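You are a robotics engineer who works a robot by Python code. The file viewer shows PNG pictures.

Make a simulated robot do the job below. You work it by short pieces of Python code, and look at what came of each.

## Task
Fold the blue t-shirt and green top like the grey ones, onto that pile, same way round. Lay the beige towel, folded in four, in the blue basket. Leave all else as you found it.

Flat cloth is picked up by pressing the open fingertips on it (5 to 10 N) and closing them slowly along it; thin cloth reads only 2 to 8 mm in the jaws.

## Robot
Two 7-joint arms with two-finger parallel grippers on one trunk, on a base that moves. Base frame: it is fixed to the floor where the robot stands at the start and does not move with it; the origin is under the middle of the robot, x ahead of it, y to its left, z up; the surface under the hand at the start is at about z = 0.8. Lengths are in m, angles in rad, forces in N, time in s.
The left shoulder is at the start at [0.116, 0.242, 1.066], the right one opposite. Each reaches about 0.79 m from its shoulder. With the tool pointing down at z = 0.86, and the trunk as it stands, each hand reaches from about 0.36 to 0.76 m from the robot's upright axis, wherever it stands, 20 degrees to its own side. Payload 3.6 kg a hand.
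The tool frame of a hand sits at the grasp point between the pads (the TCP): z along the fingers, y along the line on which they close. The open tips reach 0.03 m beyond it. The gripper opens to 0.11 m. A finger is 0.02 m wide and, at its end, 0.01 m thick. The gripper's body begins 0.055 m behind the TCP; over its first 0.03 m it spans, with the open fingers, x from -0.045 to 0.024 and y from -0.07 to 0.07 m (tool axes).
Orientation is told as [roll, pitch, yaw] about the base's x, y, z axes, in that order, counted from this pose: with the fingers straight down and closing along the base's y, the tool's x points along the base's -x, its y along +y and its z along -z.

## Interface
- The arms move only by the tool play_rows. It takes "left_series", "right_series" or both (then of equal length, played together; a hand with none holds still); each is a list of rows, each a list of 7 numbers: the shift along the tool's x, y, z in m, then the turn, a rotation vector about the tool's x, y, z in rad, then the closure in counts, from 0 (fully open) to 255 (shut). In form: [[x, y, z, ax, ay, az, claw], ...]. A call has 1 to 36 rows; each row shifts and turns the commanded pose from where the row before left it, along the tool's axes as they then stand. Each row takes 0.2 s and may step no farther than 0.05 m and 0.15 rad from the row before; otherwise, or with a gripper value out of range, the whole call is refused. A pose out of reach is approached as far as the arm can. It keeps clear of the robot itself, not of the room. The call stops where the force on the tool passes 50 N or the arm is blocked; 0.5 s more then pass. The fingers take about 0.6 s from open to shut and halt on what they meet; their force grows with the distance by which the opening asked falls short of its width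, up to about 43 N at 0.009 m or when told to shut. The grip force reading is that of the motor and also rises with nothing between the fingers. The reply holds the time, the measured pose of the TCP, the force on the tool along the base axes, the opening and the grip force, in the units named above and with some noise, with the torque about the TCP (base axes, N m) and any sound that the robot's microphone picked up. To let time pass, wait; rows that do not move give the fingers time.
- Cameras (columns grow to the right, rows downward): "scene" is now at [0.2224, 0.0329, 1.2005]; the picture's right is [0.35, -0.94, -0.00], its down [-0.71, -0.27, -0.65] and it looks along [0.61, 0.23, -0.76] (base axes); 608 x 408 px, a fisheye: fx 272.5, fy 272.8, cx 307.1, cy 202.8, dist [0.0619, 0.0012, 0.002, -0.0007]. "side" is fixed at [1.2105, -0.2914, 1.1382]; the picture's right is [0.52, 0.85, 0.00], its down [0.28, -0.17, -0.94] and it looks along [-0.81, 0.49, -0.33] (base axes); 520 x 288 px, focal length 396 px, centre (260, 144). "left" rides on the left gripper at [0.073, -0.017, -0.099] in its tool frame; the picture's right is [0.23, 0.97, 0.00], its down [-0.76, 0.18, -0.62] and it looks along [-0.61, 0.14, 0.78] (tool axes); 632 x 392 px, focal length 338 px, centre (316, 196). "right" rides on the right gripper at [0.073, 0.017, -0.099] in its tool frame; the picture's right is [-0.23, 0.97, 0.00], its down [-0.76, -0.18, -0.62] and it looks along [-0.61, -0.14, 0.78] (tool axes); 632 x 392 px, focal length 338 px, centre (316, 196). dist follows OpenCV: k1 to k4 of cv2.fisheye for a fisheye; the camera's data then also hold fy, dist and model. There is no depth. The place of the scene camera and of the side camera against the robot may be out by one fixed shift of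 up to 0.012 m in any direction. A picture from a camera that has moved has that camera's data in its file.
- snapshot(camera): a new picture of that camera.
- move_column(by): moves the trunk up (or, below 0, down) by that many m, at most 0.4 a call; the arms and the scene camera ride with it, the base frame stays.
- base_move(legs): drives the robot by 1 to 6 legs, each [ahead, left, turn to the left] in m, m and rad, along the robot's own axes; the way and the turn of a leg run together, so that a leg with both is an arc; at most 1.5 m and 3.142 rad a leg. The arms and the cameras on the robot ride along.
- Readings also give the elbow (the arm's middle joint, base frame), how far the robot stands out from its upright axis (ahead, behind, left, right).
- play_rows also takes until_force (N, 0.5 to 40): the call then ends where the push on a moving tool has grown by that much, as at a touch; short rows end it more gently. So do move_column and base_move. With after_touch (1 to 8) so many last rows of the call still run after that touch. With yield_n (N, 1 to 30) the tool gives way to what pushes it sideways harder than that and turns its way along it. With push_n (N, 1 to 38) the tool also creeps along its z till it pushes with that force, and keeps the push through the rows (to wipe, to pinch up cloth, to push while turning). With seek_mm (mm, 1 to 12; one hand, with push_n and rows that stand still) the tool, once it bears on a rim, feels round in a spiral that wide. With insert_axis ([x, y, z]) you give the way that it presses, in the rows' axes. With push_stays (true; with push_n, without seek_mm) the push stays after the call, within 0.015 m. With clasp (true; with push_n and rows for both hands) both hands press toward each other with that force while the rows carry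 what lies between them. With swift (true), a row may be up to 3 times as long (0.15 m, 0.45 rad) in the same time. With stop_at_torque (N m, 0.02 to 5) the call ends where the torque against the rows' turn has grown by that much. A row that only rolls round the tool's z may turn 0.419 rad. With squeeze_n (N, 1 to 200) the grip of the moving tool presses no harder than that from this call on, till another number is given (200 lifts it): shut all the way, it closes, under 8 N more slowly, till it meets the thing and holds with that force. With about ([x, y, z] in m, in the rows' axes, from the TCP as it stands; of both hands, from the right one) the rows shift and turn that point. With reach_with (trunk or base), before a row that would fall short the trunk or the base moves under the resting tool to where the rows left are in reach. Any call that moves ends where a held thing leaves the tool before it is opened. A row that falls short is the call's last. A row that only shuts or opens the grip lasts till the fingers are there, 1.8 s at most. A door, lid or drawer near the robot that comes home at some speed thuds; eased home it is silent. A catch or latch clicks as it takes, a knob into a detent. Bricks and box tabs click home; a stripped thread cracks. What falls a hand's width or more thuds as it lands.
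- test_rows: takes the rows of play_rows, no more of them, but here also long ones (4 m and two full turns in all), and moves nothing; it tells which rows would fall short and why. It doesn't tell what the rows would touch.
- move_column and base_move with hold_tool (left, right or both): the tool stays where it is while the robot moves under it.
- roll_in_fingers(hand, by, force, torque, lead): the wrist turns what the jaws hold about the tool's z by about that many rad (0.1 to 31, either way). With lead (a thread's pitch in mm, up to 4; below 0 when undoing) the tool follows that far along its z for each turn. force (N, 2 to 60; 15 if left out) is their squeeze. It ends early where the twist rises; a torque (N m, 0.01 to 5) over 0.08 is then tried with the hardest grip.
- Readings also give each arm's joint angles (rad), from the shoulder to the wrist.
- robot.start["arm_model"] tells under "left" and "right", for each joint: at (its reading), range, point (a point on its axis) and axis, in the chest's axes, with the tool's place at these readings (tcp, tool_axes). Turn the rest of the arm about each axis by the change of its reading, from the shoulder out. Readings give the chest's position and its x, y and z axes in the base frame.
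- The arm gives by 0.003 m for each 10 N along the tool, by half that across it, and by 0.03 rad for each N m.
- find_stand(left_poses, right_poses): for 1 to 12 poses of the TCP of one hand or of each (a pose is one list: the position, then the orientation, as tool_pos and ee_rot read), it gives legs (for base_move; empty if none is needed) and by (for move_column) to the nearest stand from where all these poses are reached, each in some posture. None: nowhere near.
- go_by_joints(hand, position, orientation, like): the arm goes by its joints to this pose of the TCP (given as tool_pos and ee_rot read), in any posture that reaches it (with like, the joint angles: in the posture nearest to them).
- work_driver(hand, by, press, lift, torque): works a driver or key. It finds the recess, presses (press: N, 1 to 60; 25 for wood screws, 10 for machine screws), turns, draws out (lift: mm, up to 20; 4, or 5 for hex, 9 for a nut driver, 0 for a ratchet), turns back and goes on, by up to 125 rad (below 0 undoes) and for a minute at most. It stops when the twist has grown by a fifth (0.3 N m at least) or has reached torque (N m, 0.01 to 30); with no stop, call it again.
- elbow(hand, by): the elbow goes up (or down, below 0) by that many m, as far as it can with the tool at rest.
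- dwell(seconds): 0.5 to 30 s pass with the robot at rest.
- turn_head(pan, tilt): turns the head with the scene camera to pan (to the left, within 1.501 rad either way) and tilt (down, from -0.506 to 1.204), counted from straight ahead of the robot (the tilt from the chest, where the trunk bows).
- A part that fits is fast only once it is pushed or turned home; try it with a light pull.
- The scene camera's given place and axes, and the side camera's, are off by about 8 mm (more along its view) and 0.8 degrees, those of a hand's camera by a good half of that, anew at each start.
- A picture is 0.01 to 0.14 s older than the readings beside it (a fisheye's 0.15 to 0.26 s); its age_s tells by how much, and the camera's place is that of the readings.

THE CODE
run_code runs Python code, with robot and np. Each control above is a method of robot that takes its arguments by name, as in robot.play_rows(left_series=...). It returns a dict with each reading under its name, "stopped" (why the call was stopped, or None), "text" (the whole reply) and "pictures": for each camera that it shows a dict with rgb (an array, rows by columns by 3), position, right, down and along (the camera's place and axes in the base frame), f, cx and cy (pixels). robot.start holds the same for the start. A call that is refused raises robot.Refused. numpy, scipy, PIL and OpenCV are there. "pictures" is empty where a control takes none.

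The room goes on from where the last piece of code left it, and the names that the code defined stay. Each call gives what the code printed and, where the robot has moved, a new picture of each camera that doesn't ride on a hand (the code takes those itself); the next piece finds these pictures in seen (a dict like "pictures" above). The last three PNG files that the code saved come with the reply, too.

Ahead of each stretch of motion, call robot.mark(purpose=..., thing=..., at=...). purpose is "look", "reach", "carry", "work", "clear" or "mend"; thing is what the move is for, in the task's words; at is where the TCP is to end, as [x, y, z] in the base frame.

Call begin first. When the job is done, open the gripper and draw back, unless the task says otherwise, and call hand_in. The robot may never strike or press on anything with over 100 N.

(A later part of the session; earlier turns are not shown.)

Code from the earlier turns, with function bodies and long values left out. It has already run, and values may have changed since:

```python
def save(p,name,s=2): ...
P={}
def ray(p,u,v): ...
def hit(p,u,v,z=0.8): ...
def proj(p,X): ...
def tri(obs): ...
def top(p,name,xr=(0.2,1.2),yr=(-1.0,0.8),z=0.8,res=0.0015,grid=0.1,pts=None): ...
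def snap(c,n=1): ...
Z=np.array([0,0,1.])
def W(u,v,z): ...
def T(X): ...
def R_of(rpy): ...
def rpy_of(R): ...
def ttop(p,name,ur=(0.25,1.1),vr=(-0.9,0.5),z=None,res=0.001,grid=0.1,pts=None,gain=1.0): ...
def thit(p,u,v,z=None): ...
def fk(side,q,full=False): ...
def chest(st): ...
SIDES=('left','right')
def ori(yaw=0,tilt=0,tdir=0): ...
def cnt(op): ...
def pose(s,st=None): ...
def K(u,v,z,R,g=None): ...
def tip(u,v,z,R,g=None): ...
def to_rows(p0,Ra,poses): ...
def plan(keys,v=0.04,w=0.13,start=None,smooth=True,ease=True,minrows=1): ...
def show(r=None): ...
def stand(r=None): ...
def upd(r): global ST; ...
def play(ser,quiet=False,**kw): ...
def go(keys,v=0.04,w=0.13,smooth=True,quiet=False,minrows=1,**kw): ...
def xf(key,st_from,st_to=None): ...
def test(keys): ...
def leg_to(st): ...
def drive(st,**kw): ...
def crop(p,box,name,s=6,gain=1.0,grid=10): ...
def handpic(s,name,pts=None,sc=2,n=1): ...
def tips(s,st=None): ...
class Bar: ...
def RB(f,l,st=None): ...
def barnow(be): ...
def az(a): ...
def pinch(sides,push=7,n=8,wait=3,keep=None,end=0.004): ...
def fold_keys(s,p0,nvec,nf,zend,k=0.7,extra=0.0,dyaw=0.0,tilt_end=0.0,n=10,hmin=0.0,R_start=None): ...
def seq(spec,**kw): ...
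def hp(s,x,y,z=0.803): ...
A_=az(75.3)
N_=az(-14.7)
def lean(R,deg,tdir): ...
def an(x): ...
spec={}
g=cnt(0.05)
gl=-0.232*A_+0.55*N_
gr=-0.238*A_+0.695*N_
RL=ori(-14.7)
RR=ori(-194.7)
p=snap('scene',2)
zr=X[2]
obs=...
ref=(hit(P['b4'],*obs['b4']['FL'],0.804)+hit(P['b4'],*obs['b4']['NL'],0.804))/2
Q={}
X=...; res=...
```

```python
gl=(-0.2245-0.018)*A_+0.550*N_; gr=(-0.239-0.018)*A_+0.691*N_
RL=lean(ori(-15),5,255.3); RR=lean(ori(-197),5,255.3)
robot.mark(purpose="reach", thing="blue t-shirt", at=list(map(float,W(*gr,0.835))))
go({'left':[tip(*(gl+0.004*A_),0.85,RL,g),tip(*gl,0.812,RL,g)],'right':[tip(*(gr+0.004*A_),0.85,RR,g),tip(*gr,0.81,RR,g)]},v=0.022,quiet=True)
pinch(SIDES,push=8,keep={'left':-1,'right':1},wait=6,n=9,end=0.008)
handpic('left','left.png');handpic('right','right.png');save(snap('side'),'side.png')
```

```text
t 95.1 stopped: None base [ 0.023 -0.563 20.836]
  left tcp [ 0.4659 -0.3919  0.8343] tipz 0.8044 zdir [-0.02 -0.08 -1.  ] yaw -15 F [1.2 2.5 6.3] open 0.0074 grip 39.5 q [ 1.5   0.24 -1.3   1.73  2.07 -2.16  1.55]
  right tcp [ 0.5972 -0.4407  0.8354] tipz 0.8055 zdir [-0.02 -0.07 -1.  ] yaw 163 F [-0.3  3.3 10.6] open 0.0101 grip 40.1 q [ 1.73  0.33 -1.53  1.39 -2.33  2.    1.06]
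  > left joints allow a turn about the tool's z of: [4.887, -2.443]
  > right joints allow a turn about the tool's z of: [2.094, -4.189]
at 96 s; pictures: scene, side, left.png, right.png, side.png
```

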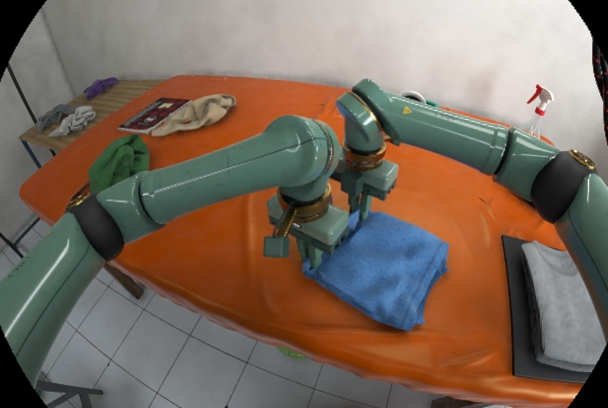

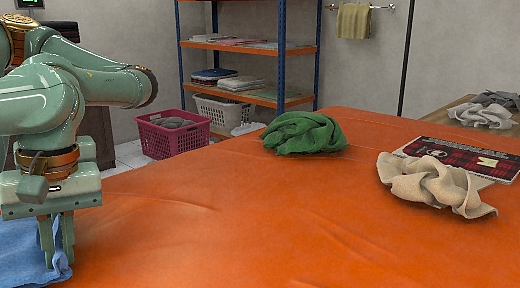

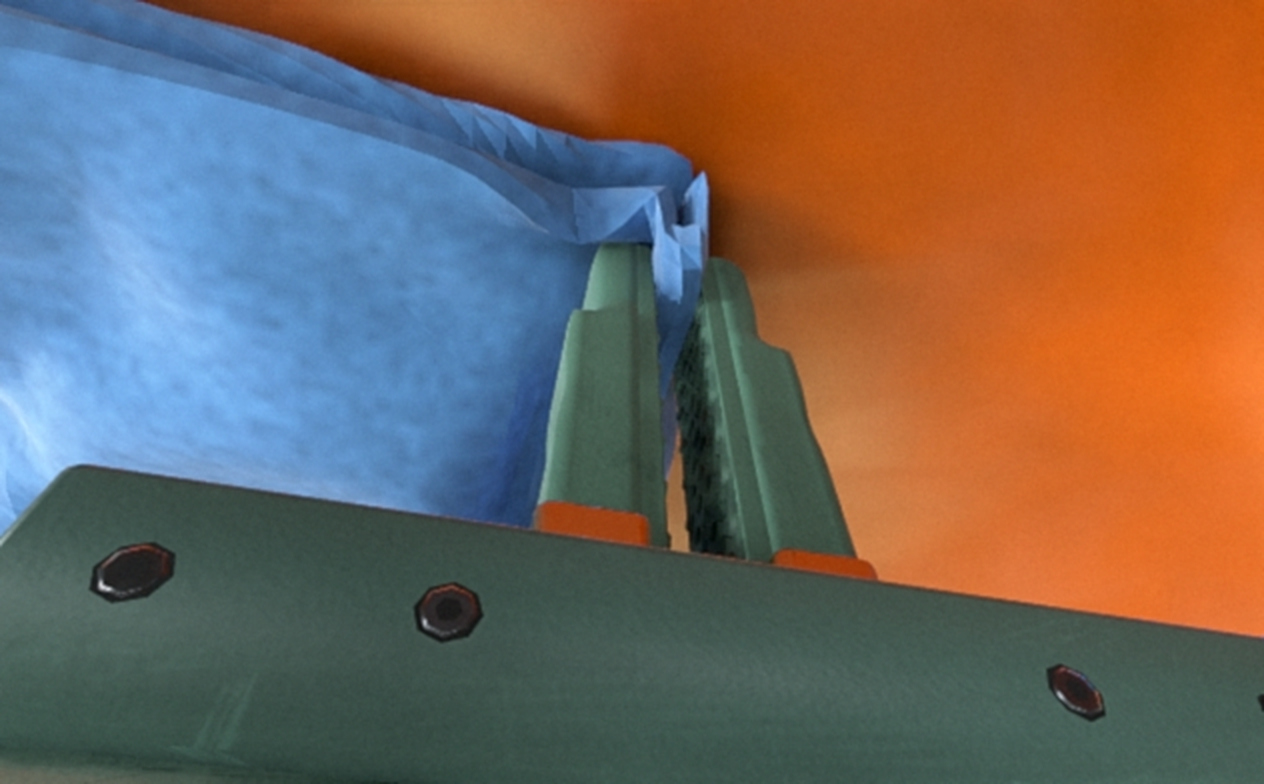

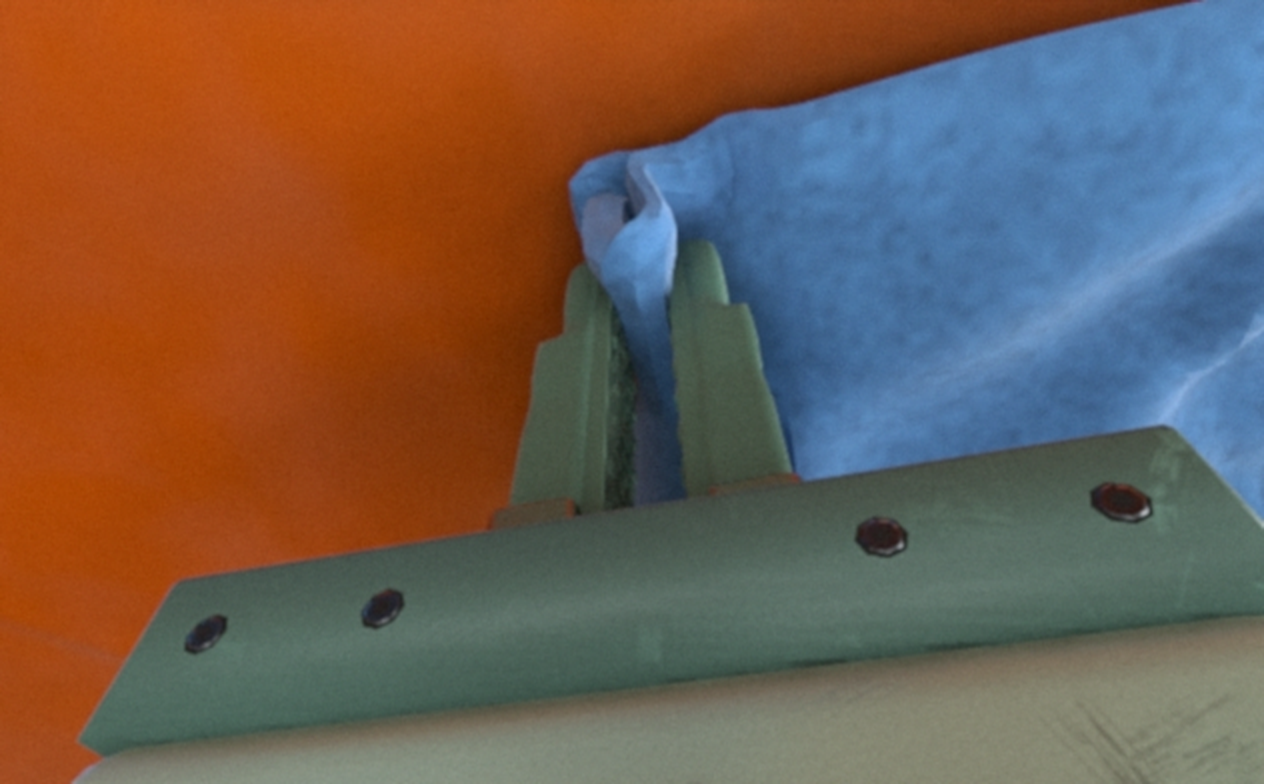

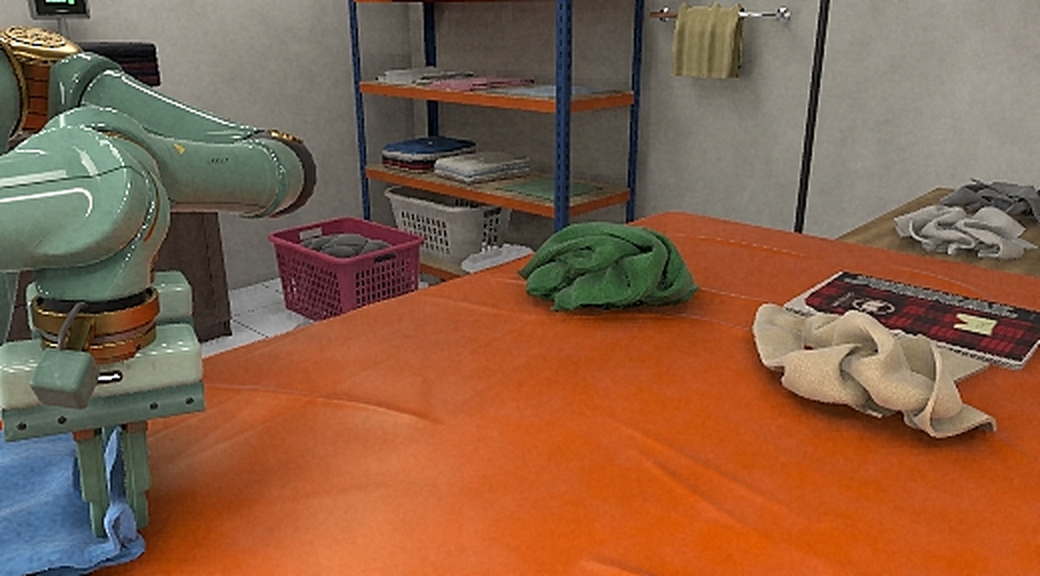

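```python
X,res=tri([(P['s1'],478,62),(P['b1'],553,179),(P['sceneD'],584,92),(P['sceneR'],322,127)]); print('loop',T(X),res)
# cord: match rays of one view to the cord's curve in another
c1=[(480,0),(486,30),(499,65),(515,100),(535,135),(552,160)]
save(P['b1'],'c.png'); save(P['b2'],'c2.png')
```

```text
loop [ 0.5951 -1.2032  0.7697] [0.0053 0.0042 0.0053 0.0064]
at 96 s; pictures: c.png, c2.png
```

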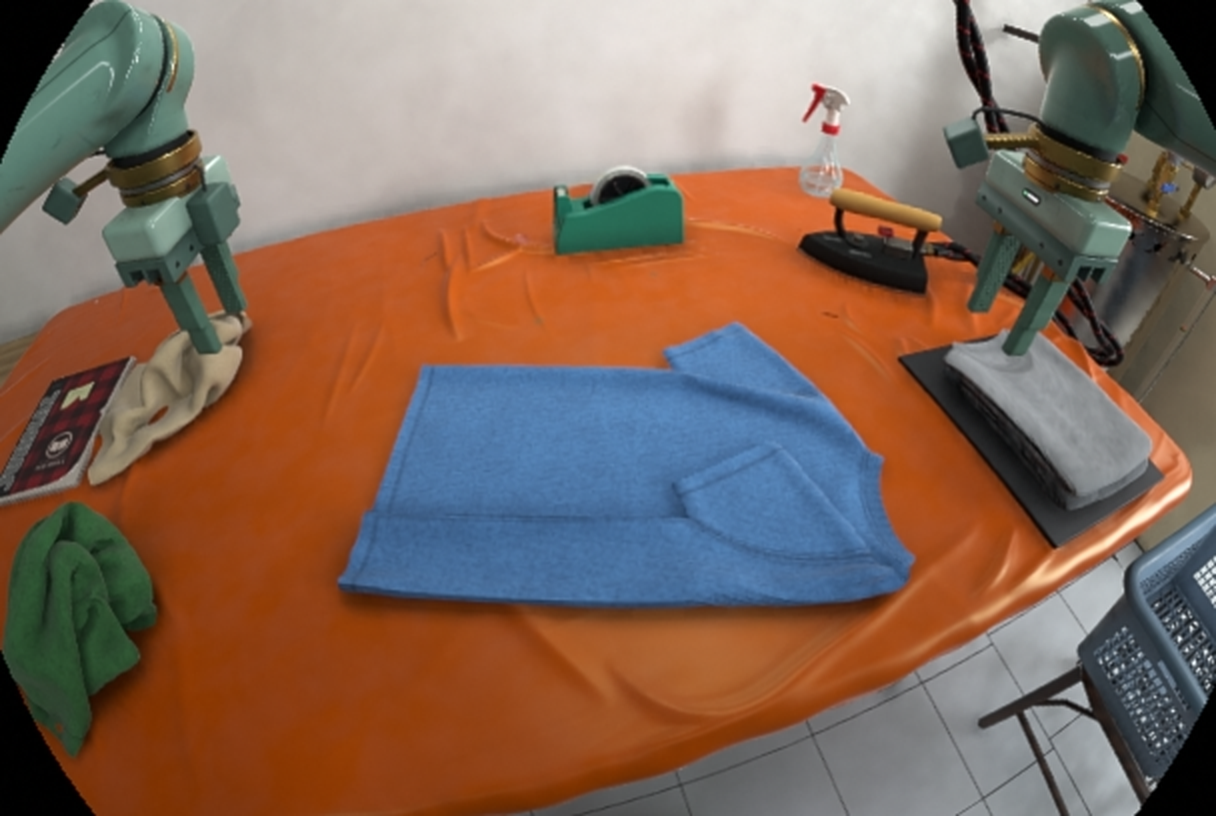

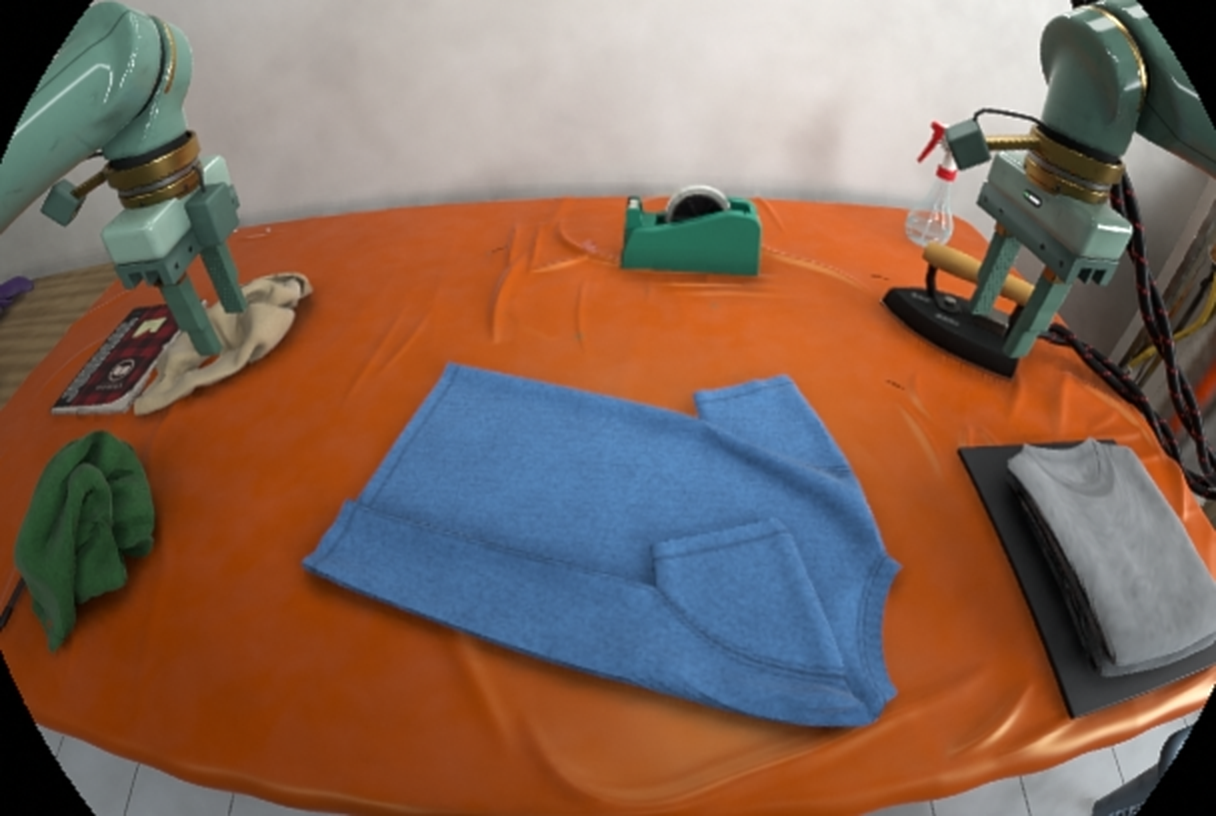

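```python
bar=Bar(); print(bar.c,bar.al,bar.len)
SP=(-0.05,-0.75,-8)
now=barnow(0)
UP=[(0.528,-0.425,0.86,bar.al,2),(0.525,-0.45,0.97,bar.al-2,5),(0.55,-0.43,1.07,145,12),(0.62,-0.37,1.105,118,22)]
k=bar.keys(UP)
DN=[(0.645,-0.875,1.07,90,28),(0.55,-0.88,0.98,90,34),(0.44,-0.885,0.875,90,42),(0.39,-0.885,0.89,90,35)]
k2=bar.keys(DN)
r=test({s:k[s]+[xf(x,SP) for x in k2[s]] for s in SIDES})
```

```text
[ 0.5311 -0.4186  0.8049] 159.71226459712457 0.14004591947824185
every row is in reach
at 98 s; pictures: scene, side
```

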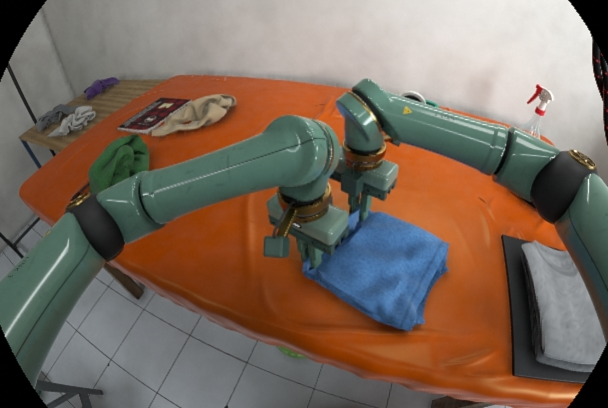

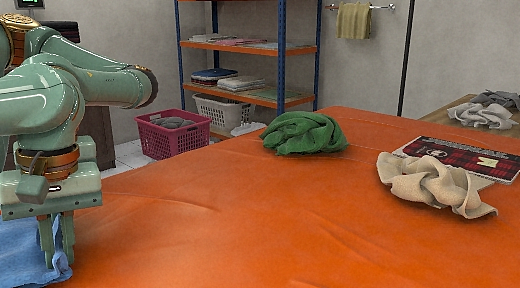

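```python
robot.mark(purpose="carry", thing="blue t-shirt", at=list(map(float,W(0.43,-0.955,0.90))))
go(bar.path([now]+UP,n=3),v=0.026,w=0.09)
save(snap('scene'),'scene.png'); save(snap('side'),'side.png'); handpic('left','left.png');
```

```text
t 102.6 stopped: None base [ 0.023 -0.563 20.836]
  left tcp [ 0.5807 -0.312   1.1294] tipz 1.1007 zdir [ 0.26  0.13 -0.96] yaw -56 F [-0.1 -0.3 -0.1] open 0.0072 grip 39.0 q [ 2.18  0.09 -1.24  1.08  2.38 -2.45  0.56]
  right tcp [ 0.6454 -0.4354  1.1284] tipz 1.0998 zdir [ 0.28  0.13 -0.95] yaw 121 F [-0.4  1.1 -0.6] open 0.009 grip 36.3 q [ 2.22  0.3  -1.36  1.19 -2.4   2.26  1.48]
  > left joints allow a turn about the tool's z of: [3.84, -2.967]
  > right joints allow a turn about the tool's z of: [1.745, -4.538]
at 103 s; pictures: scene, side, scene.png, side.png, left.png
```

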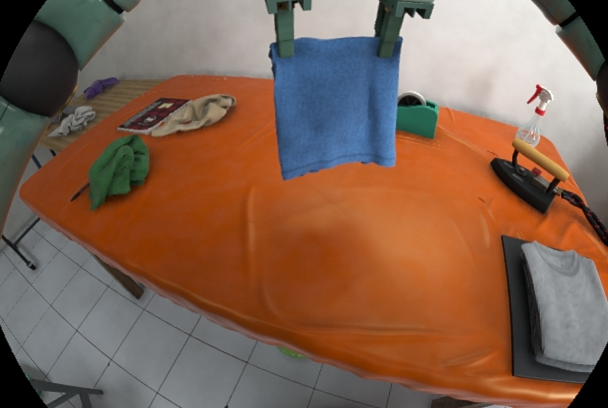

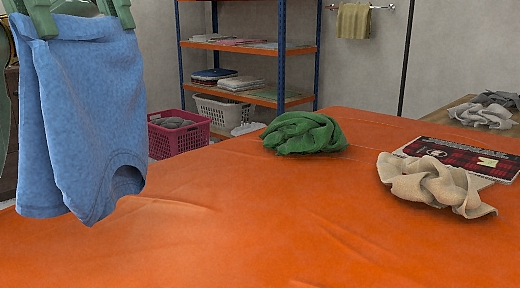

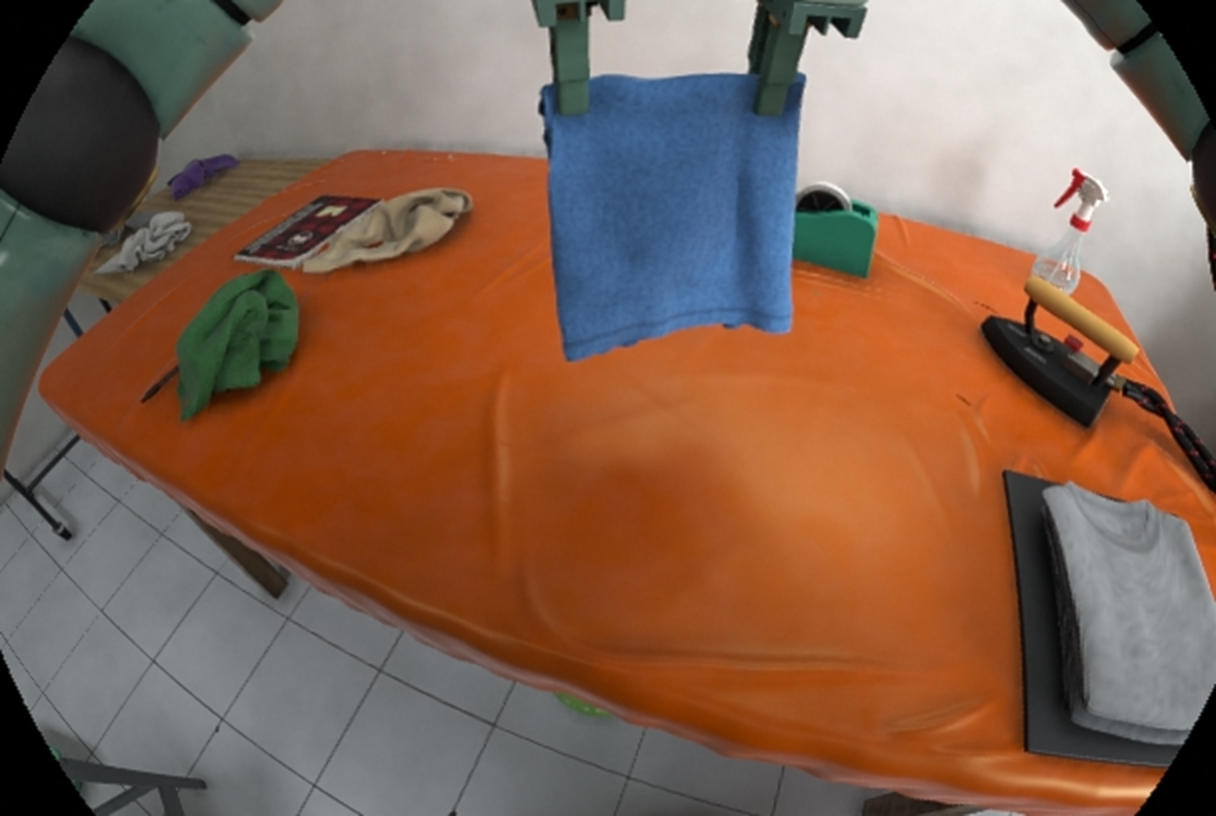

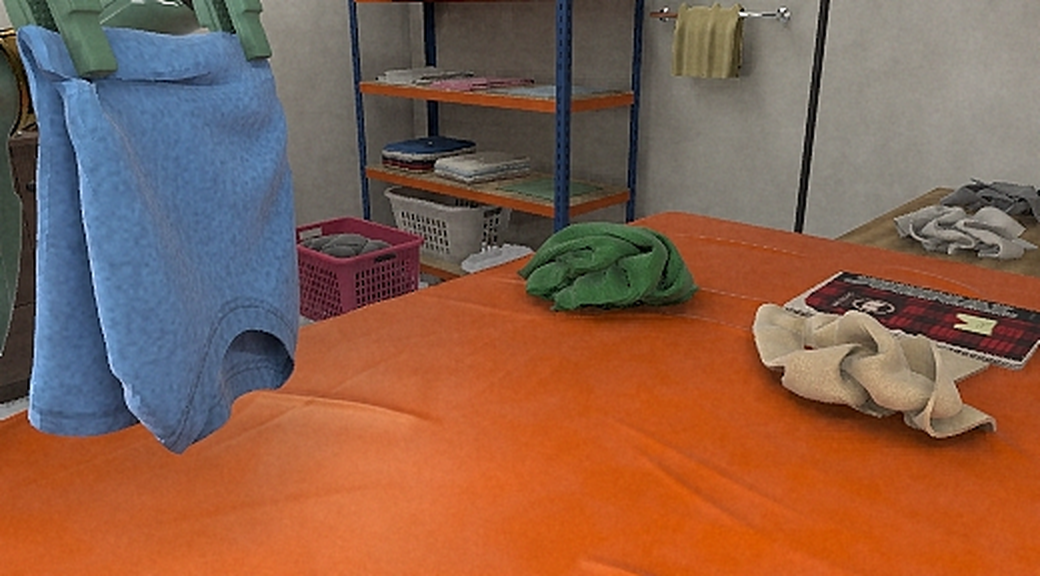

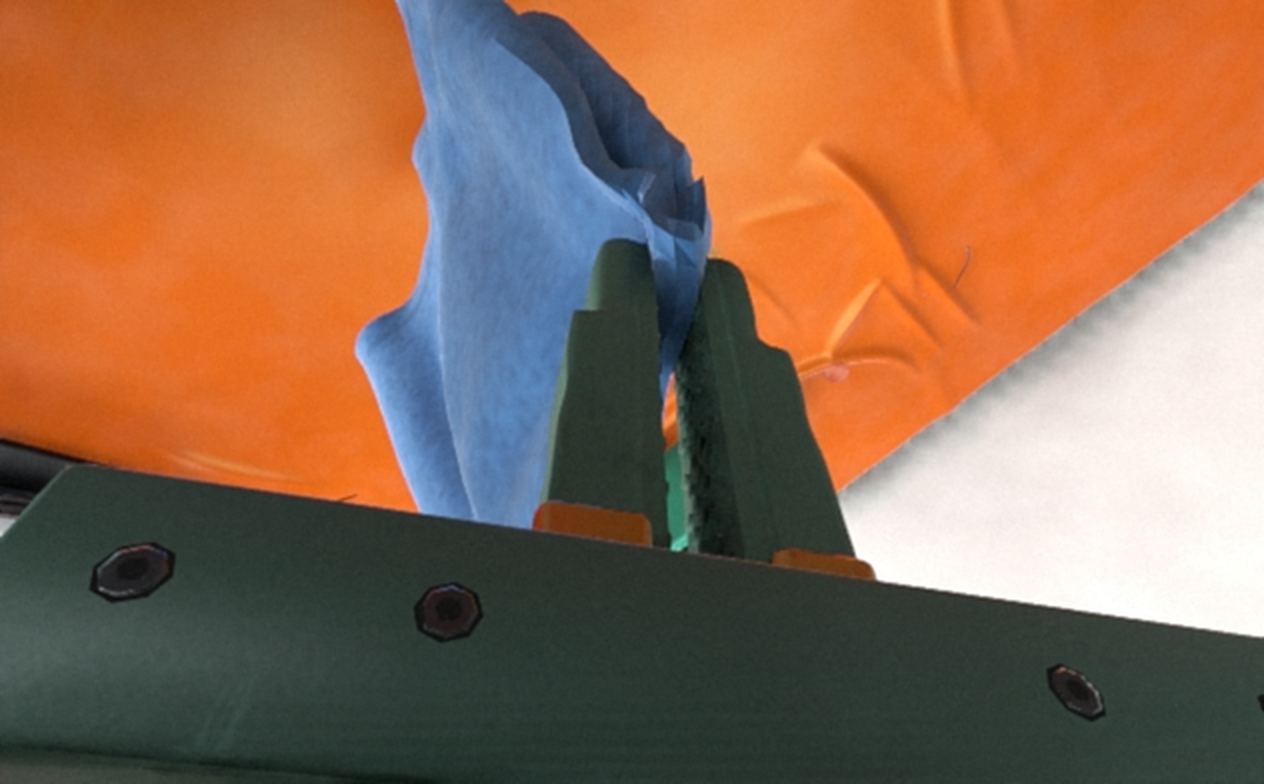

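```python
pa=snap('scene'); pb=snap('side')
print('hem R corner',[T(x) if i==0 else x for i,x in enumerate(tri([(pa,395,165),(pb,15,213)]))])
d=ray(pb,90,226); o=pb['position']; print([T(o+d*t) for t in (0.5,0.53,0.56,0.59)])
drive(SP)
p=snap('scene',2); P['b5']=p; save(p,'scene.png'); ttop(p,'t1.png',ur=(0.3,0.85),vr=(-1.15,-0.6),res=0.0007,z=0.84); handpic('right','right.png');
```

```text
hem R corner [array([ 0.6384, -0.4896,  0.9223]), array([0.0011, 0.0011])]
[array([ 0.6885, -0.4293,  0.9017]), array([ 0.6635, -0.4206,  0.8875]), array([ 0.6386, -0.4118,  0.8734]), array([ 0.6137, -0.403 ,  0.8592])]
t 106.1 stopped: None base [-0.051 -0.748 -7.984]
  left tcp [ 0.5577 -0.8015  1.1288] tipz 1.1001 zdir [ 0.29 -0.02 -0.96] yaw -85 F [ 0.  -0.3 -0.2] open 0.0072 grip 38.5 q [ 2.18  0.09 -1.24  1.09  2.38 -2.45  0.57]
  right tcp [ 0.5553 -0.9408  1.1279] tipz 1.0993 zdir [ 0.3  -0.02 -0.95] yaw 92 F [ 0.5  1.3 -0.8] open 0.0088 grip 35.1 q [ 2.22  0.3  -1.36  1.18 -2.4   2.26  1.47]
at 107 s; pictures: scene, side, scene.png, t1.png, right.png
```

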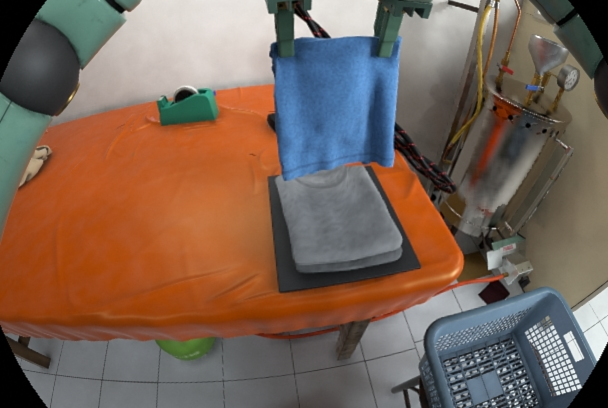

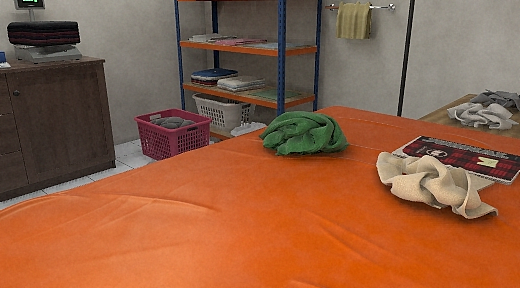

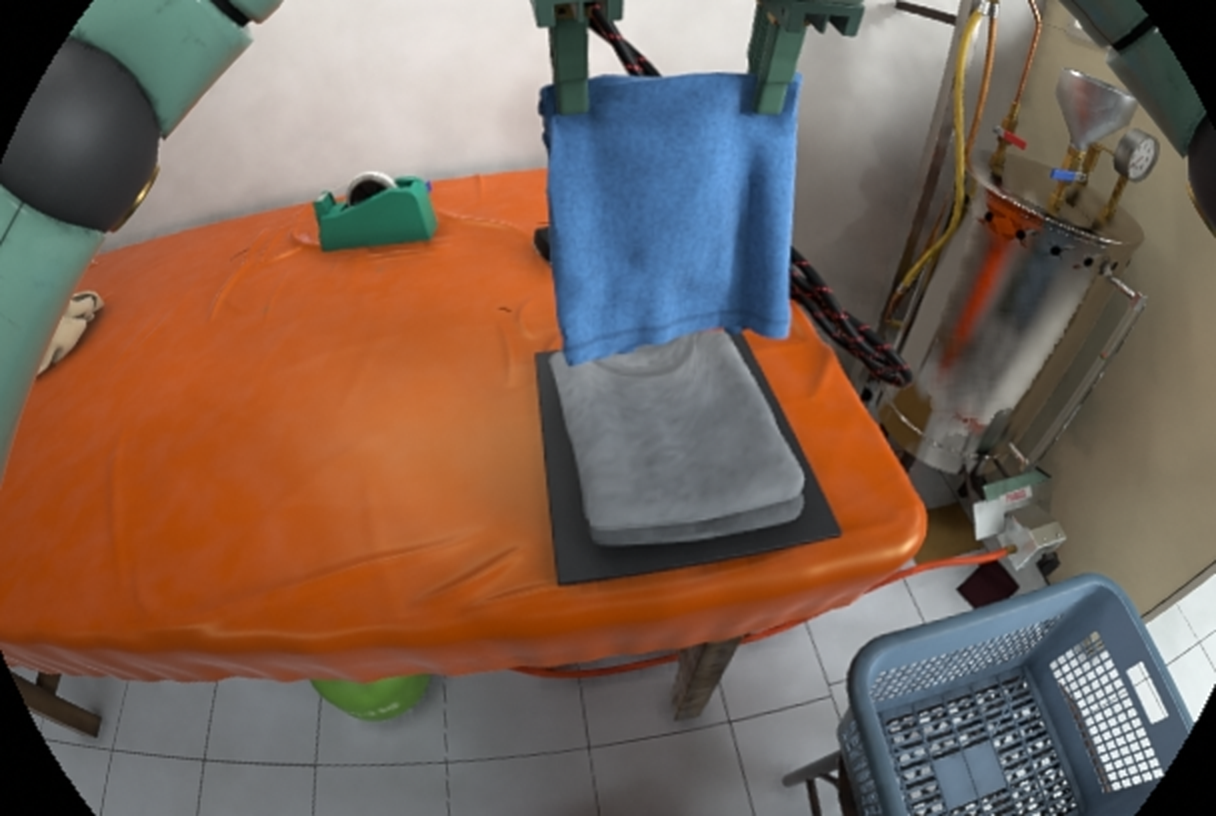

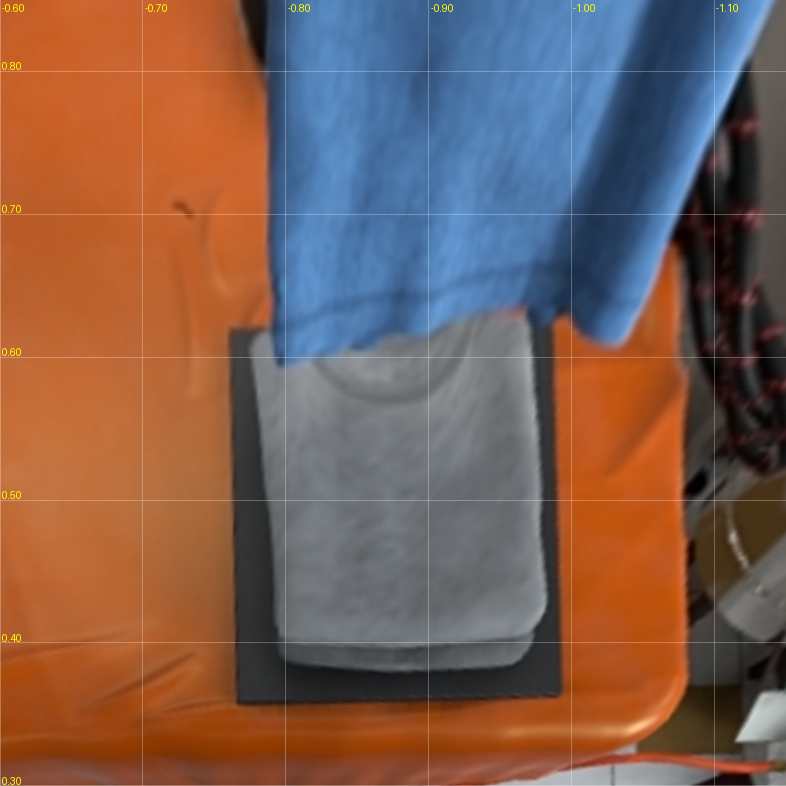

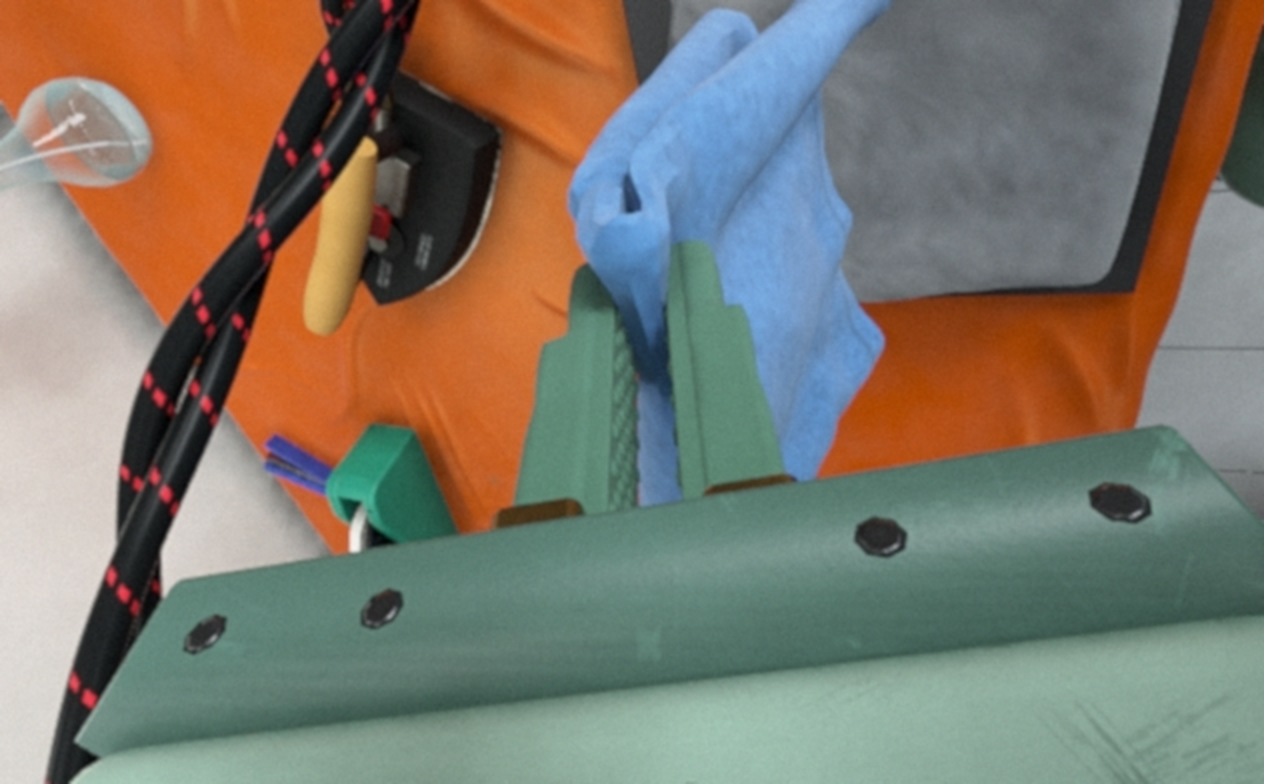

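```python
def ttri(o):
    X,res=tri(o); return T(X),res
print('hem L',ttri([(P['b5'],284,181),(P['right'],442,170)]))
print('hem R',ttri([(P['b5'],394,167),(P['right'],445,0)]))
print('pile NL',hp('right',1112,284,0.84),thit(P['b5'],297,264,0.84),'board NL',hp('right',1134,292,0.804),thit(P['b5'],280,292,0.804))
for uv in [(100,150),(75,200),(130,115),(62,260),(45,330)]: print(uv,ttri([(P['b5'],310,22),(P['right'],*uv)]))
print(tips('left'),tips('right'))
```

```text
hem L (array([ 0.5148, -0.795 ,  0.9098]), array([0.004, 0.004]))
hem R (array([ 0.5102, -0.9682,  0.933 ]), array([0.0088, 0.0088]))
pile NL [ 0.3982 -0.7902  0.84  ] [ 0.4021 -0.7981  0.84  ] board NL [ 0.3752 -0.7635  0.804 ] [ 0.3751 -0.7664  0.804 ]
(100, 150) (array([ 0.7615, -0.8954,  1.0877]), array([0.0354, 0.0354]))
(75, 200) (array([ 0.7834, -0.8814,  1.0982]), array([0.0143, 0.0143]))
(130, 115) (array([ 0.719 , -0.905 ,  1.0897]), array([0.0501, 0.0501]))
(62, 260) (array([ 0.7632, -0.8691,  1.1206]), array([0.0067, 0.0067]))
(45, 330) (array([ 0.726 , -0.8628,  1.146 ]), array([0.0258, 0.0258]))
[ 0.5664 -0.802   1.1001] [ 0.5642 -0.9414  1.0993]
at 107 s; pictures: none, as the robot has not moved
```

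```python
def dense(L,n=40):
    L=np.array(L,float); d=np.r_[0,np.cumsum(np.linalg.norm(np.diff(L,axis=0),axis=1))]; t=np.linspace(0,d[-1],n*len(L)); return np.stack([np.interp(t,d,L[:,0]),np.interp(t,d,L[:,1])],1)
def curve(pa,La,pb,Lb):
    D=dense(Lb,15)
    for a in La:
        best=min((tri([(pa,*a),(pb,*b)]) for b in D),key=lambda x:x[1][0]); print(a,T(best[0]),best[1][0])
cr=[(195,0),(160,60),(130,115),(100,160),(75,215),(62,270),(45,330),(35,390)]
cb1=[(481,0),(486,28),(497,60),(515,97),(530,125),(545,152),(556,172)]
curve(P['right'],cr,P['b1'],cb1)
print()
curve(P['b5'],[(296,5),(310,22),(325,37),(398,132),(415,158),(435,178)],P['b1'],cb1)
```

```text
(195, 0) [ 0.6954 -0.9929  0.9653] 0.0001
(160, 60) [ 0.7202 -0.9617  0.9996] 0.0007
(130, 115) [ 0.7407 -0.9327  1.0337] 0.0002
(100, 160) [ 0.7599 -0.9104  1.0635] 0.0005
(75, 215) [ 0.7707 -0.8837  1.0974] 0.0002
(62, 270) [ 0.7732 -0.8563  1.1279] 0.0003
(45, 330) [ 0.7741 -0.8304  1.1615] 0.0001
(35, 390) [ 0.7691 -0.8064  1.1914] 0.0001

(296, 5) [ 0.7808 -0.8455  1.1482] 0.0009
(310, 22) [ 0.7746 -0.8728  1.1122] 0.0001
(325, 37) [ 0.7743 -0.9048  1.08  ] 0.0001
(398, 132) [ 0.6522 -1.0502  0.908 ] 0.0009
(415, 158) [ 0.6033 -1.0793  0.8706] 0.0003
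(435, 178) [ 0.578  -1.1318  0.8302] 0.0006
at 107 s; pictures: none, as the robot has not moved
```

```python
now=barnow(22)
k=bar.path([now,(0.62,-0.878,1.09,90.5,33),(0.655,-0.881,1.068,91,38)],n=2)
r=test(k)
go(k,v=0.02,w=0.08)
p=snap('scene',2); P['b6']=p; crop(p,(200,20,480,300),'c.png',4); handpic('right','right.png');handpic('left','left.png');
```

```text
every row is in reach
t 110.3 stopped: None base [-0.051 -0.748 -7.984]
  left tcp [ 0.6375 -0.8107  1.0932] tipz 1.0681 zdir [ 0.55 -0.   -0.84] yaw -83 F [-0.3 -0.5  0. ] open 0.0072 grip 37.9 q [ 2.01  0.04 -1.16  1.03  1.71 -2.14  0.26]
  right tcp [ 0.6387 -0.9507  1.0931] tipz 1.0681 zdir [ 0.56 -0.01 -0.83] yaw 95 F [ 0.3  2.7 -0.8] open 0.0085 grip 33.0 q [ 2.06  0.28 -1.3   1.13 -2.48  1.83  1.6 ]
  > left joints allow a turn about the tool's z of: [3.142, -2.793]
  > right joints allow a turn about the tool's z of: [1.571, -4.712]
at 111 s; pictures: scene, side, c.png, right.png, left.png
```

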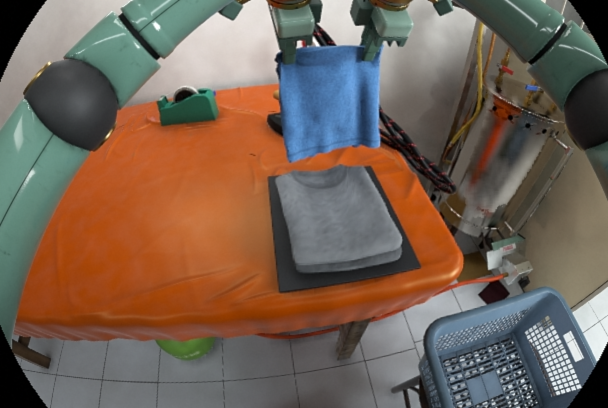

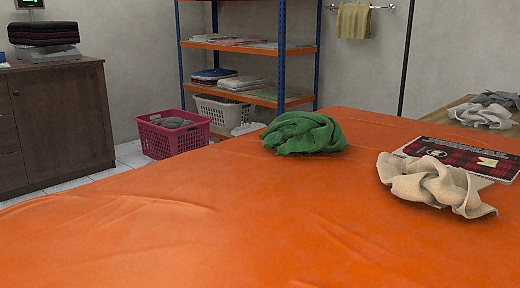

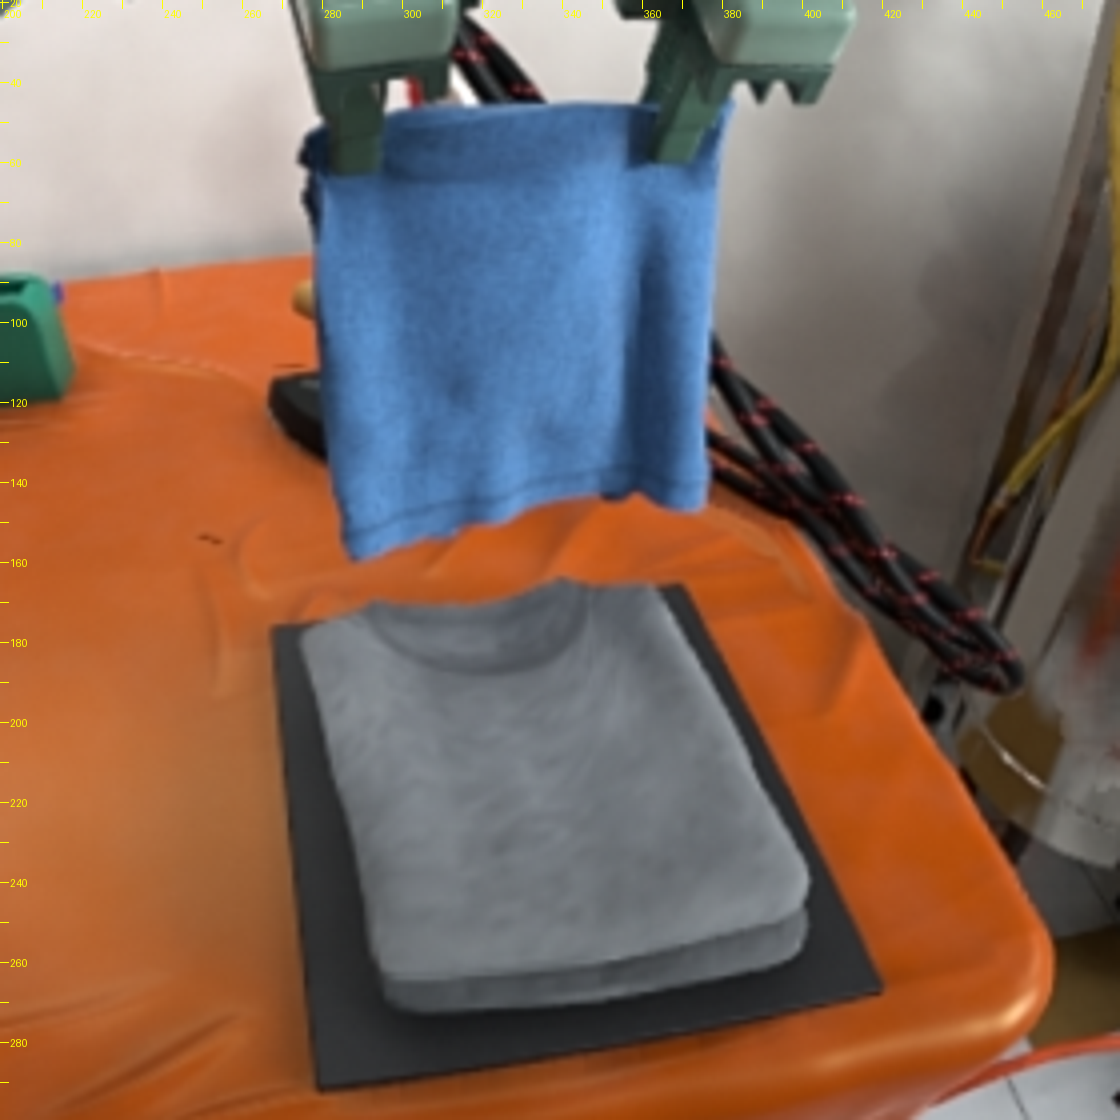

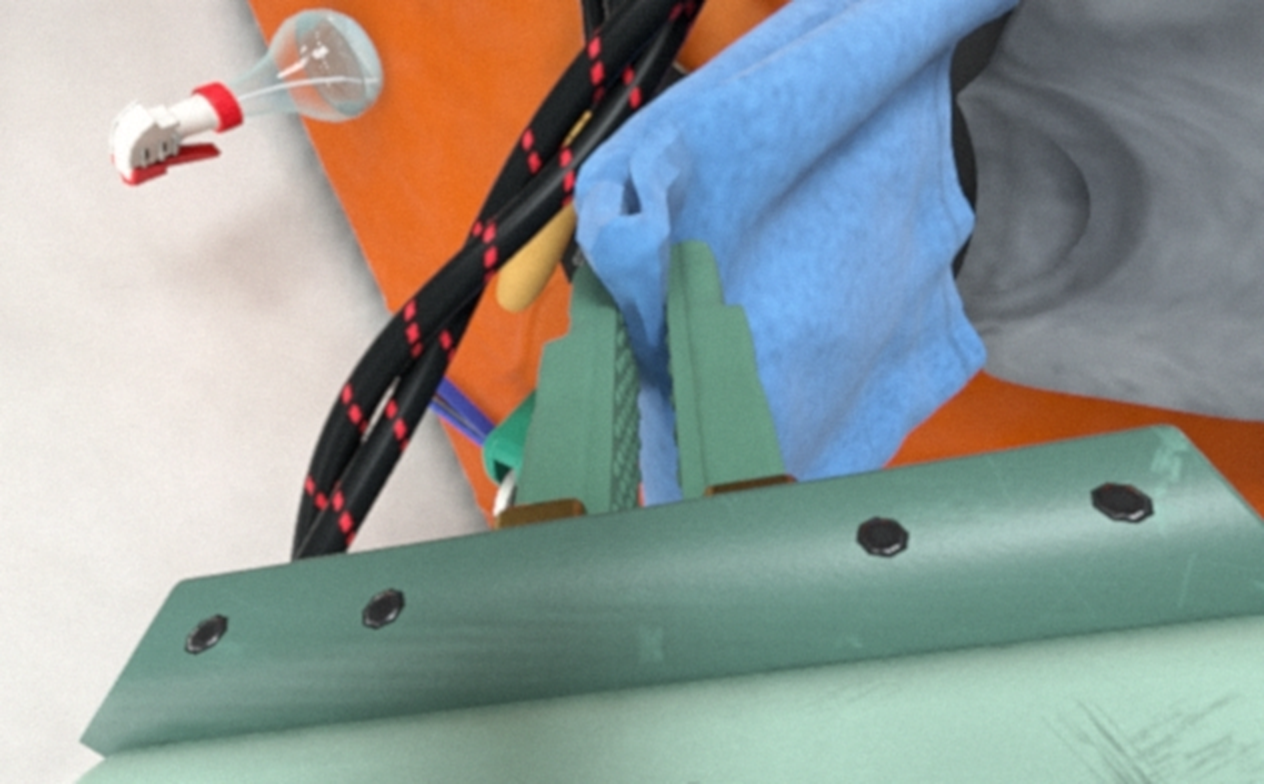

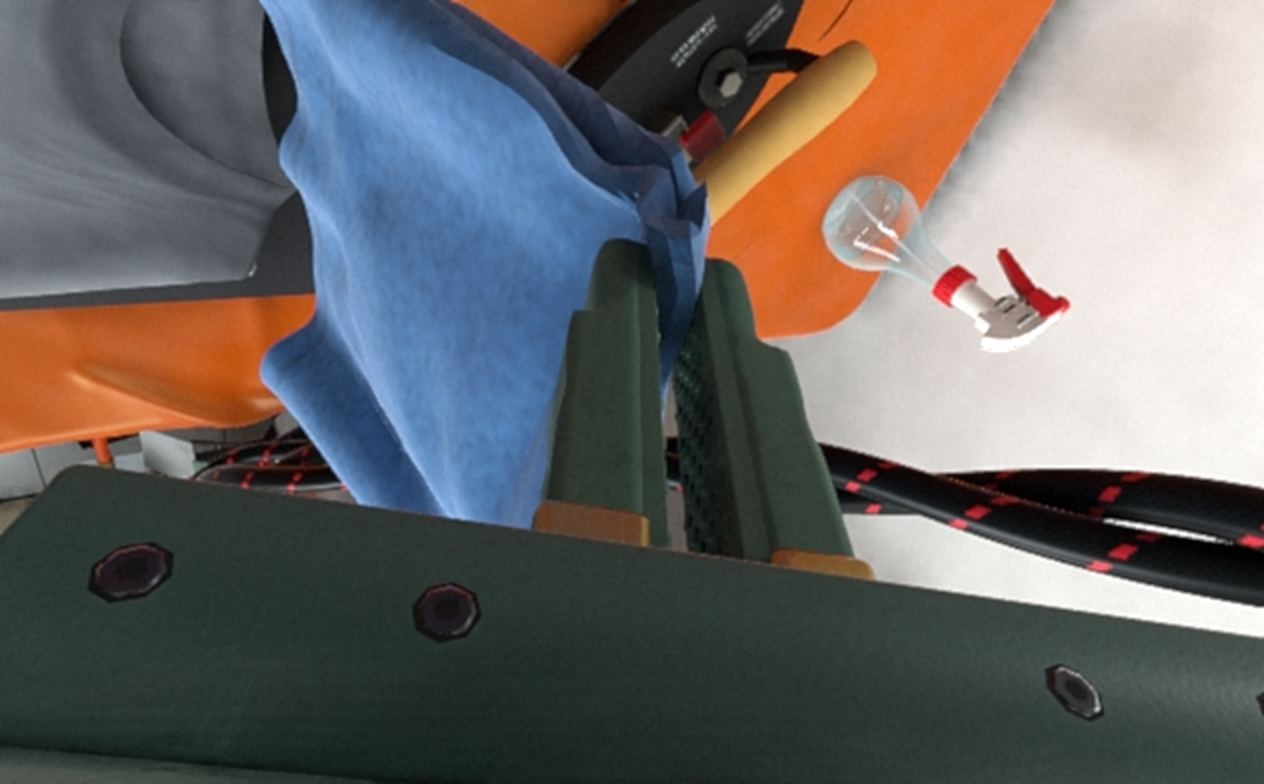

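```python
now=barnow(38)
LAYP=[(0.664,-0.881,1.045,91,40),(0.645,-0.881,1.031,91,41),(0.605,-0.882,1.019,91,42),(0.555,-0.883,0.992,91,43),(0.50,-0.884,0.943,91,45),(0.457,-0.885,0.898,91,47),(0.432,-0.886,0.876,91,48)]
k=bar.path([now]+LAYP,n=2)
r=test(k)
if 'every' in r['text']:
    go(k,v=0.018,w=0.08)
    p=snap('scene',2); P['b6']=p; crop(p,(200,100,480,320),'c.png',4); handpic('right','right.png');handpic('left','left.png');
```

```text
every row is in reach
t 117.5 stopped: None base [-0.051 -0.748 -7.984]
  left tcp [ 0.4116 -0.8174  0.897 ] tipz 0.8751 zdir [ 0.68 -0.   -0.73] yaw -81 F [ 0.1 -0.1 -0.1] open 0.007 grip 38.0 q [ 1.89  0.13 -1.71  2.13  1.76 -2.33  1.5 ]
  right tcp [ 0.4125 -0.9565  0.8981] tipz 0.8764 zdir [ 0.69  0.01 -0.72] yaw 95 F [ 0.8  3.2 -0.2] open 0.0082 grip 32.0 q [ 2.18  0.73 -2.06  2.46 -2.86  1.53  2.86]
  > left joints allow a turn about the tool's z of: [4.712, -1.571]
  > right joints allow a turn about the tool's z of: [0.175, -6.283]
at 118 s; pictures: scene, side, c.png, right.png, left.png
```

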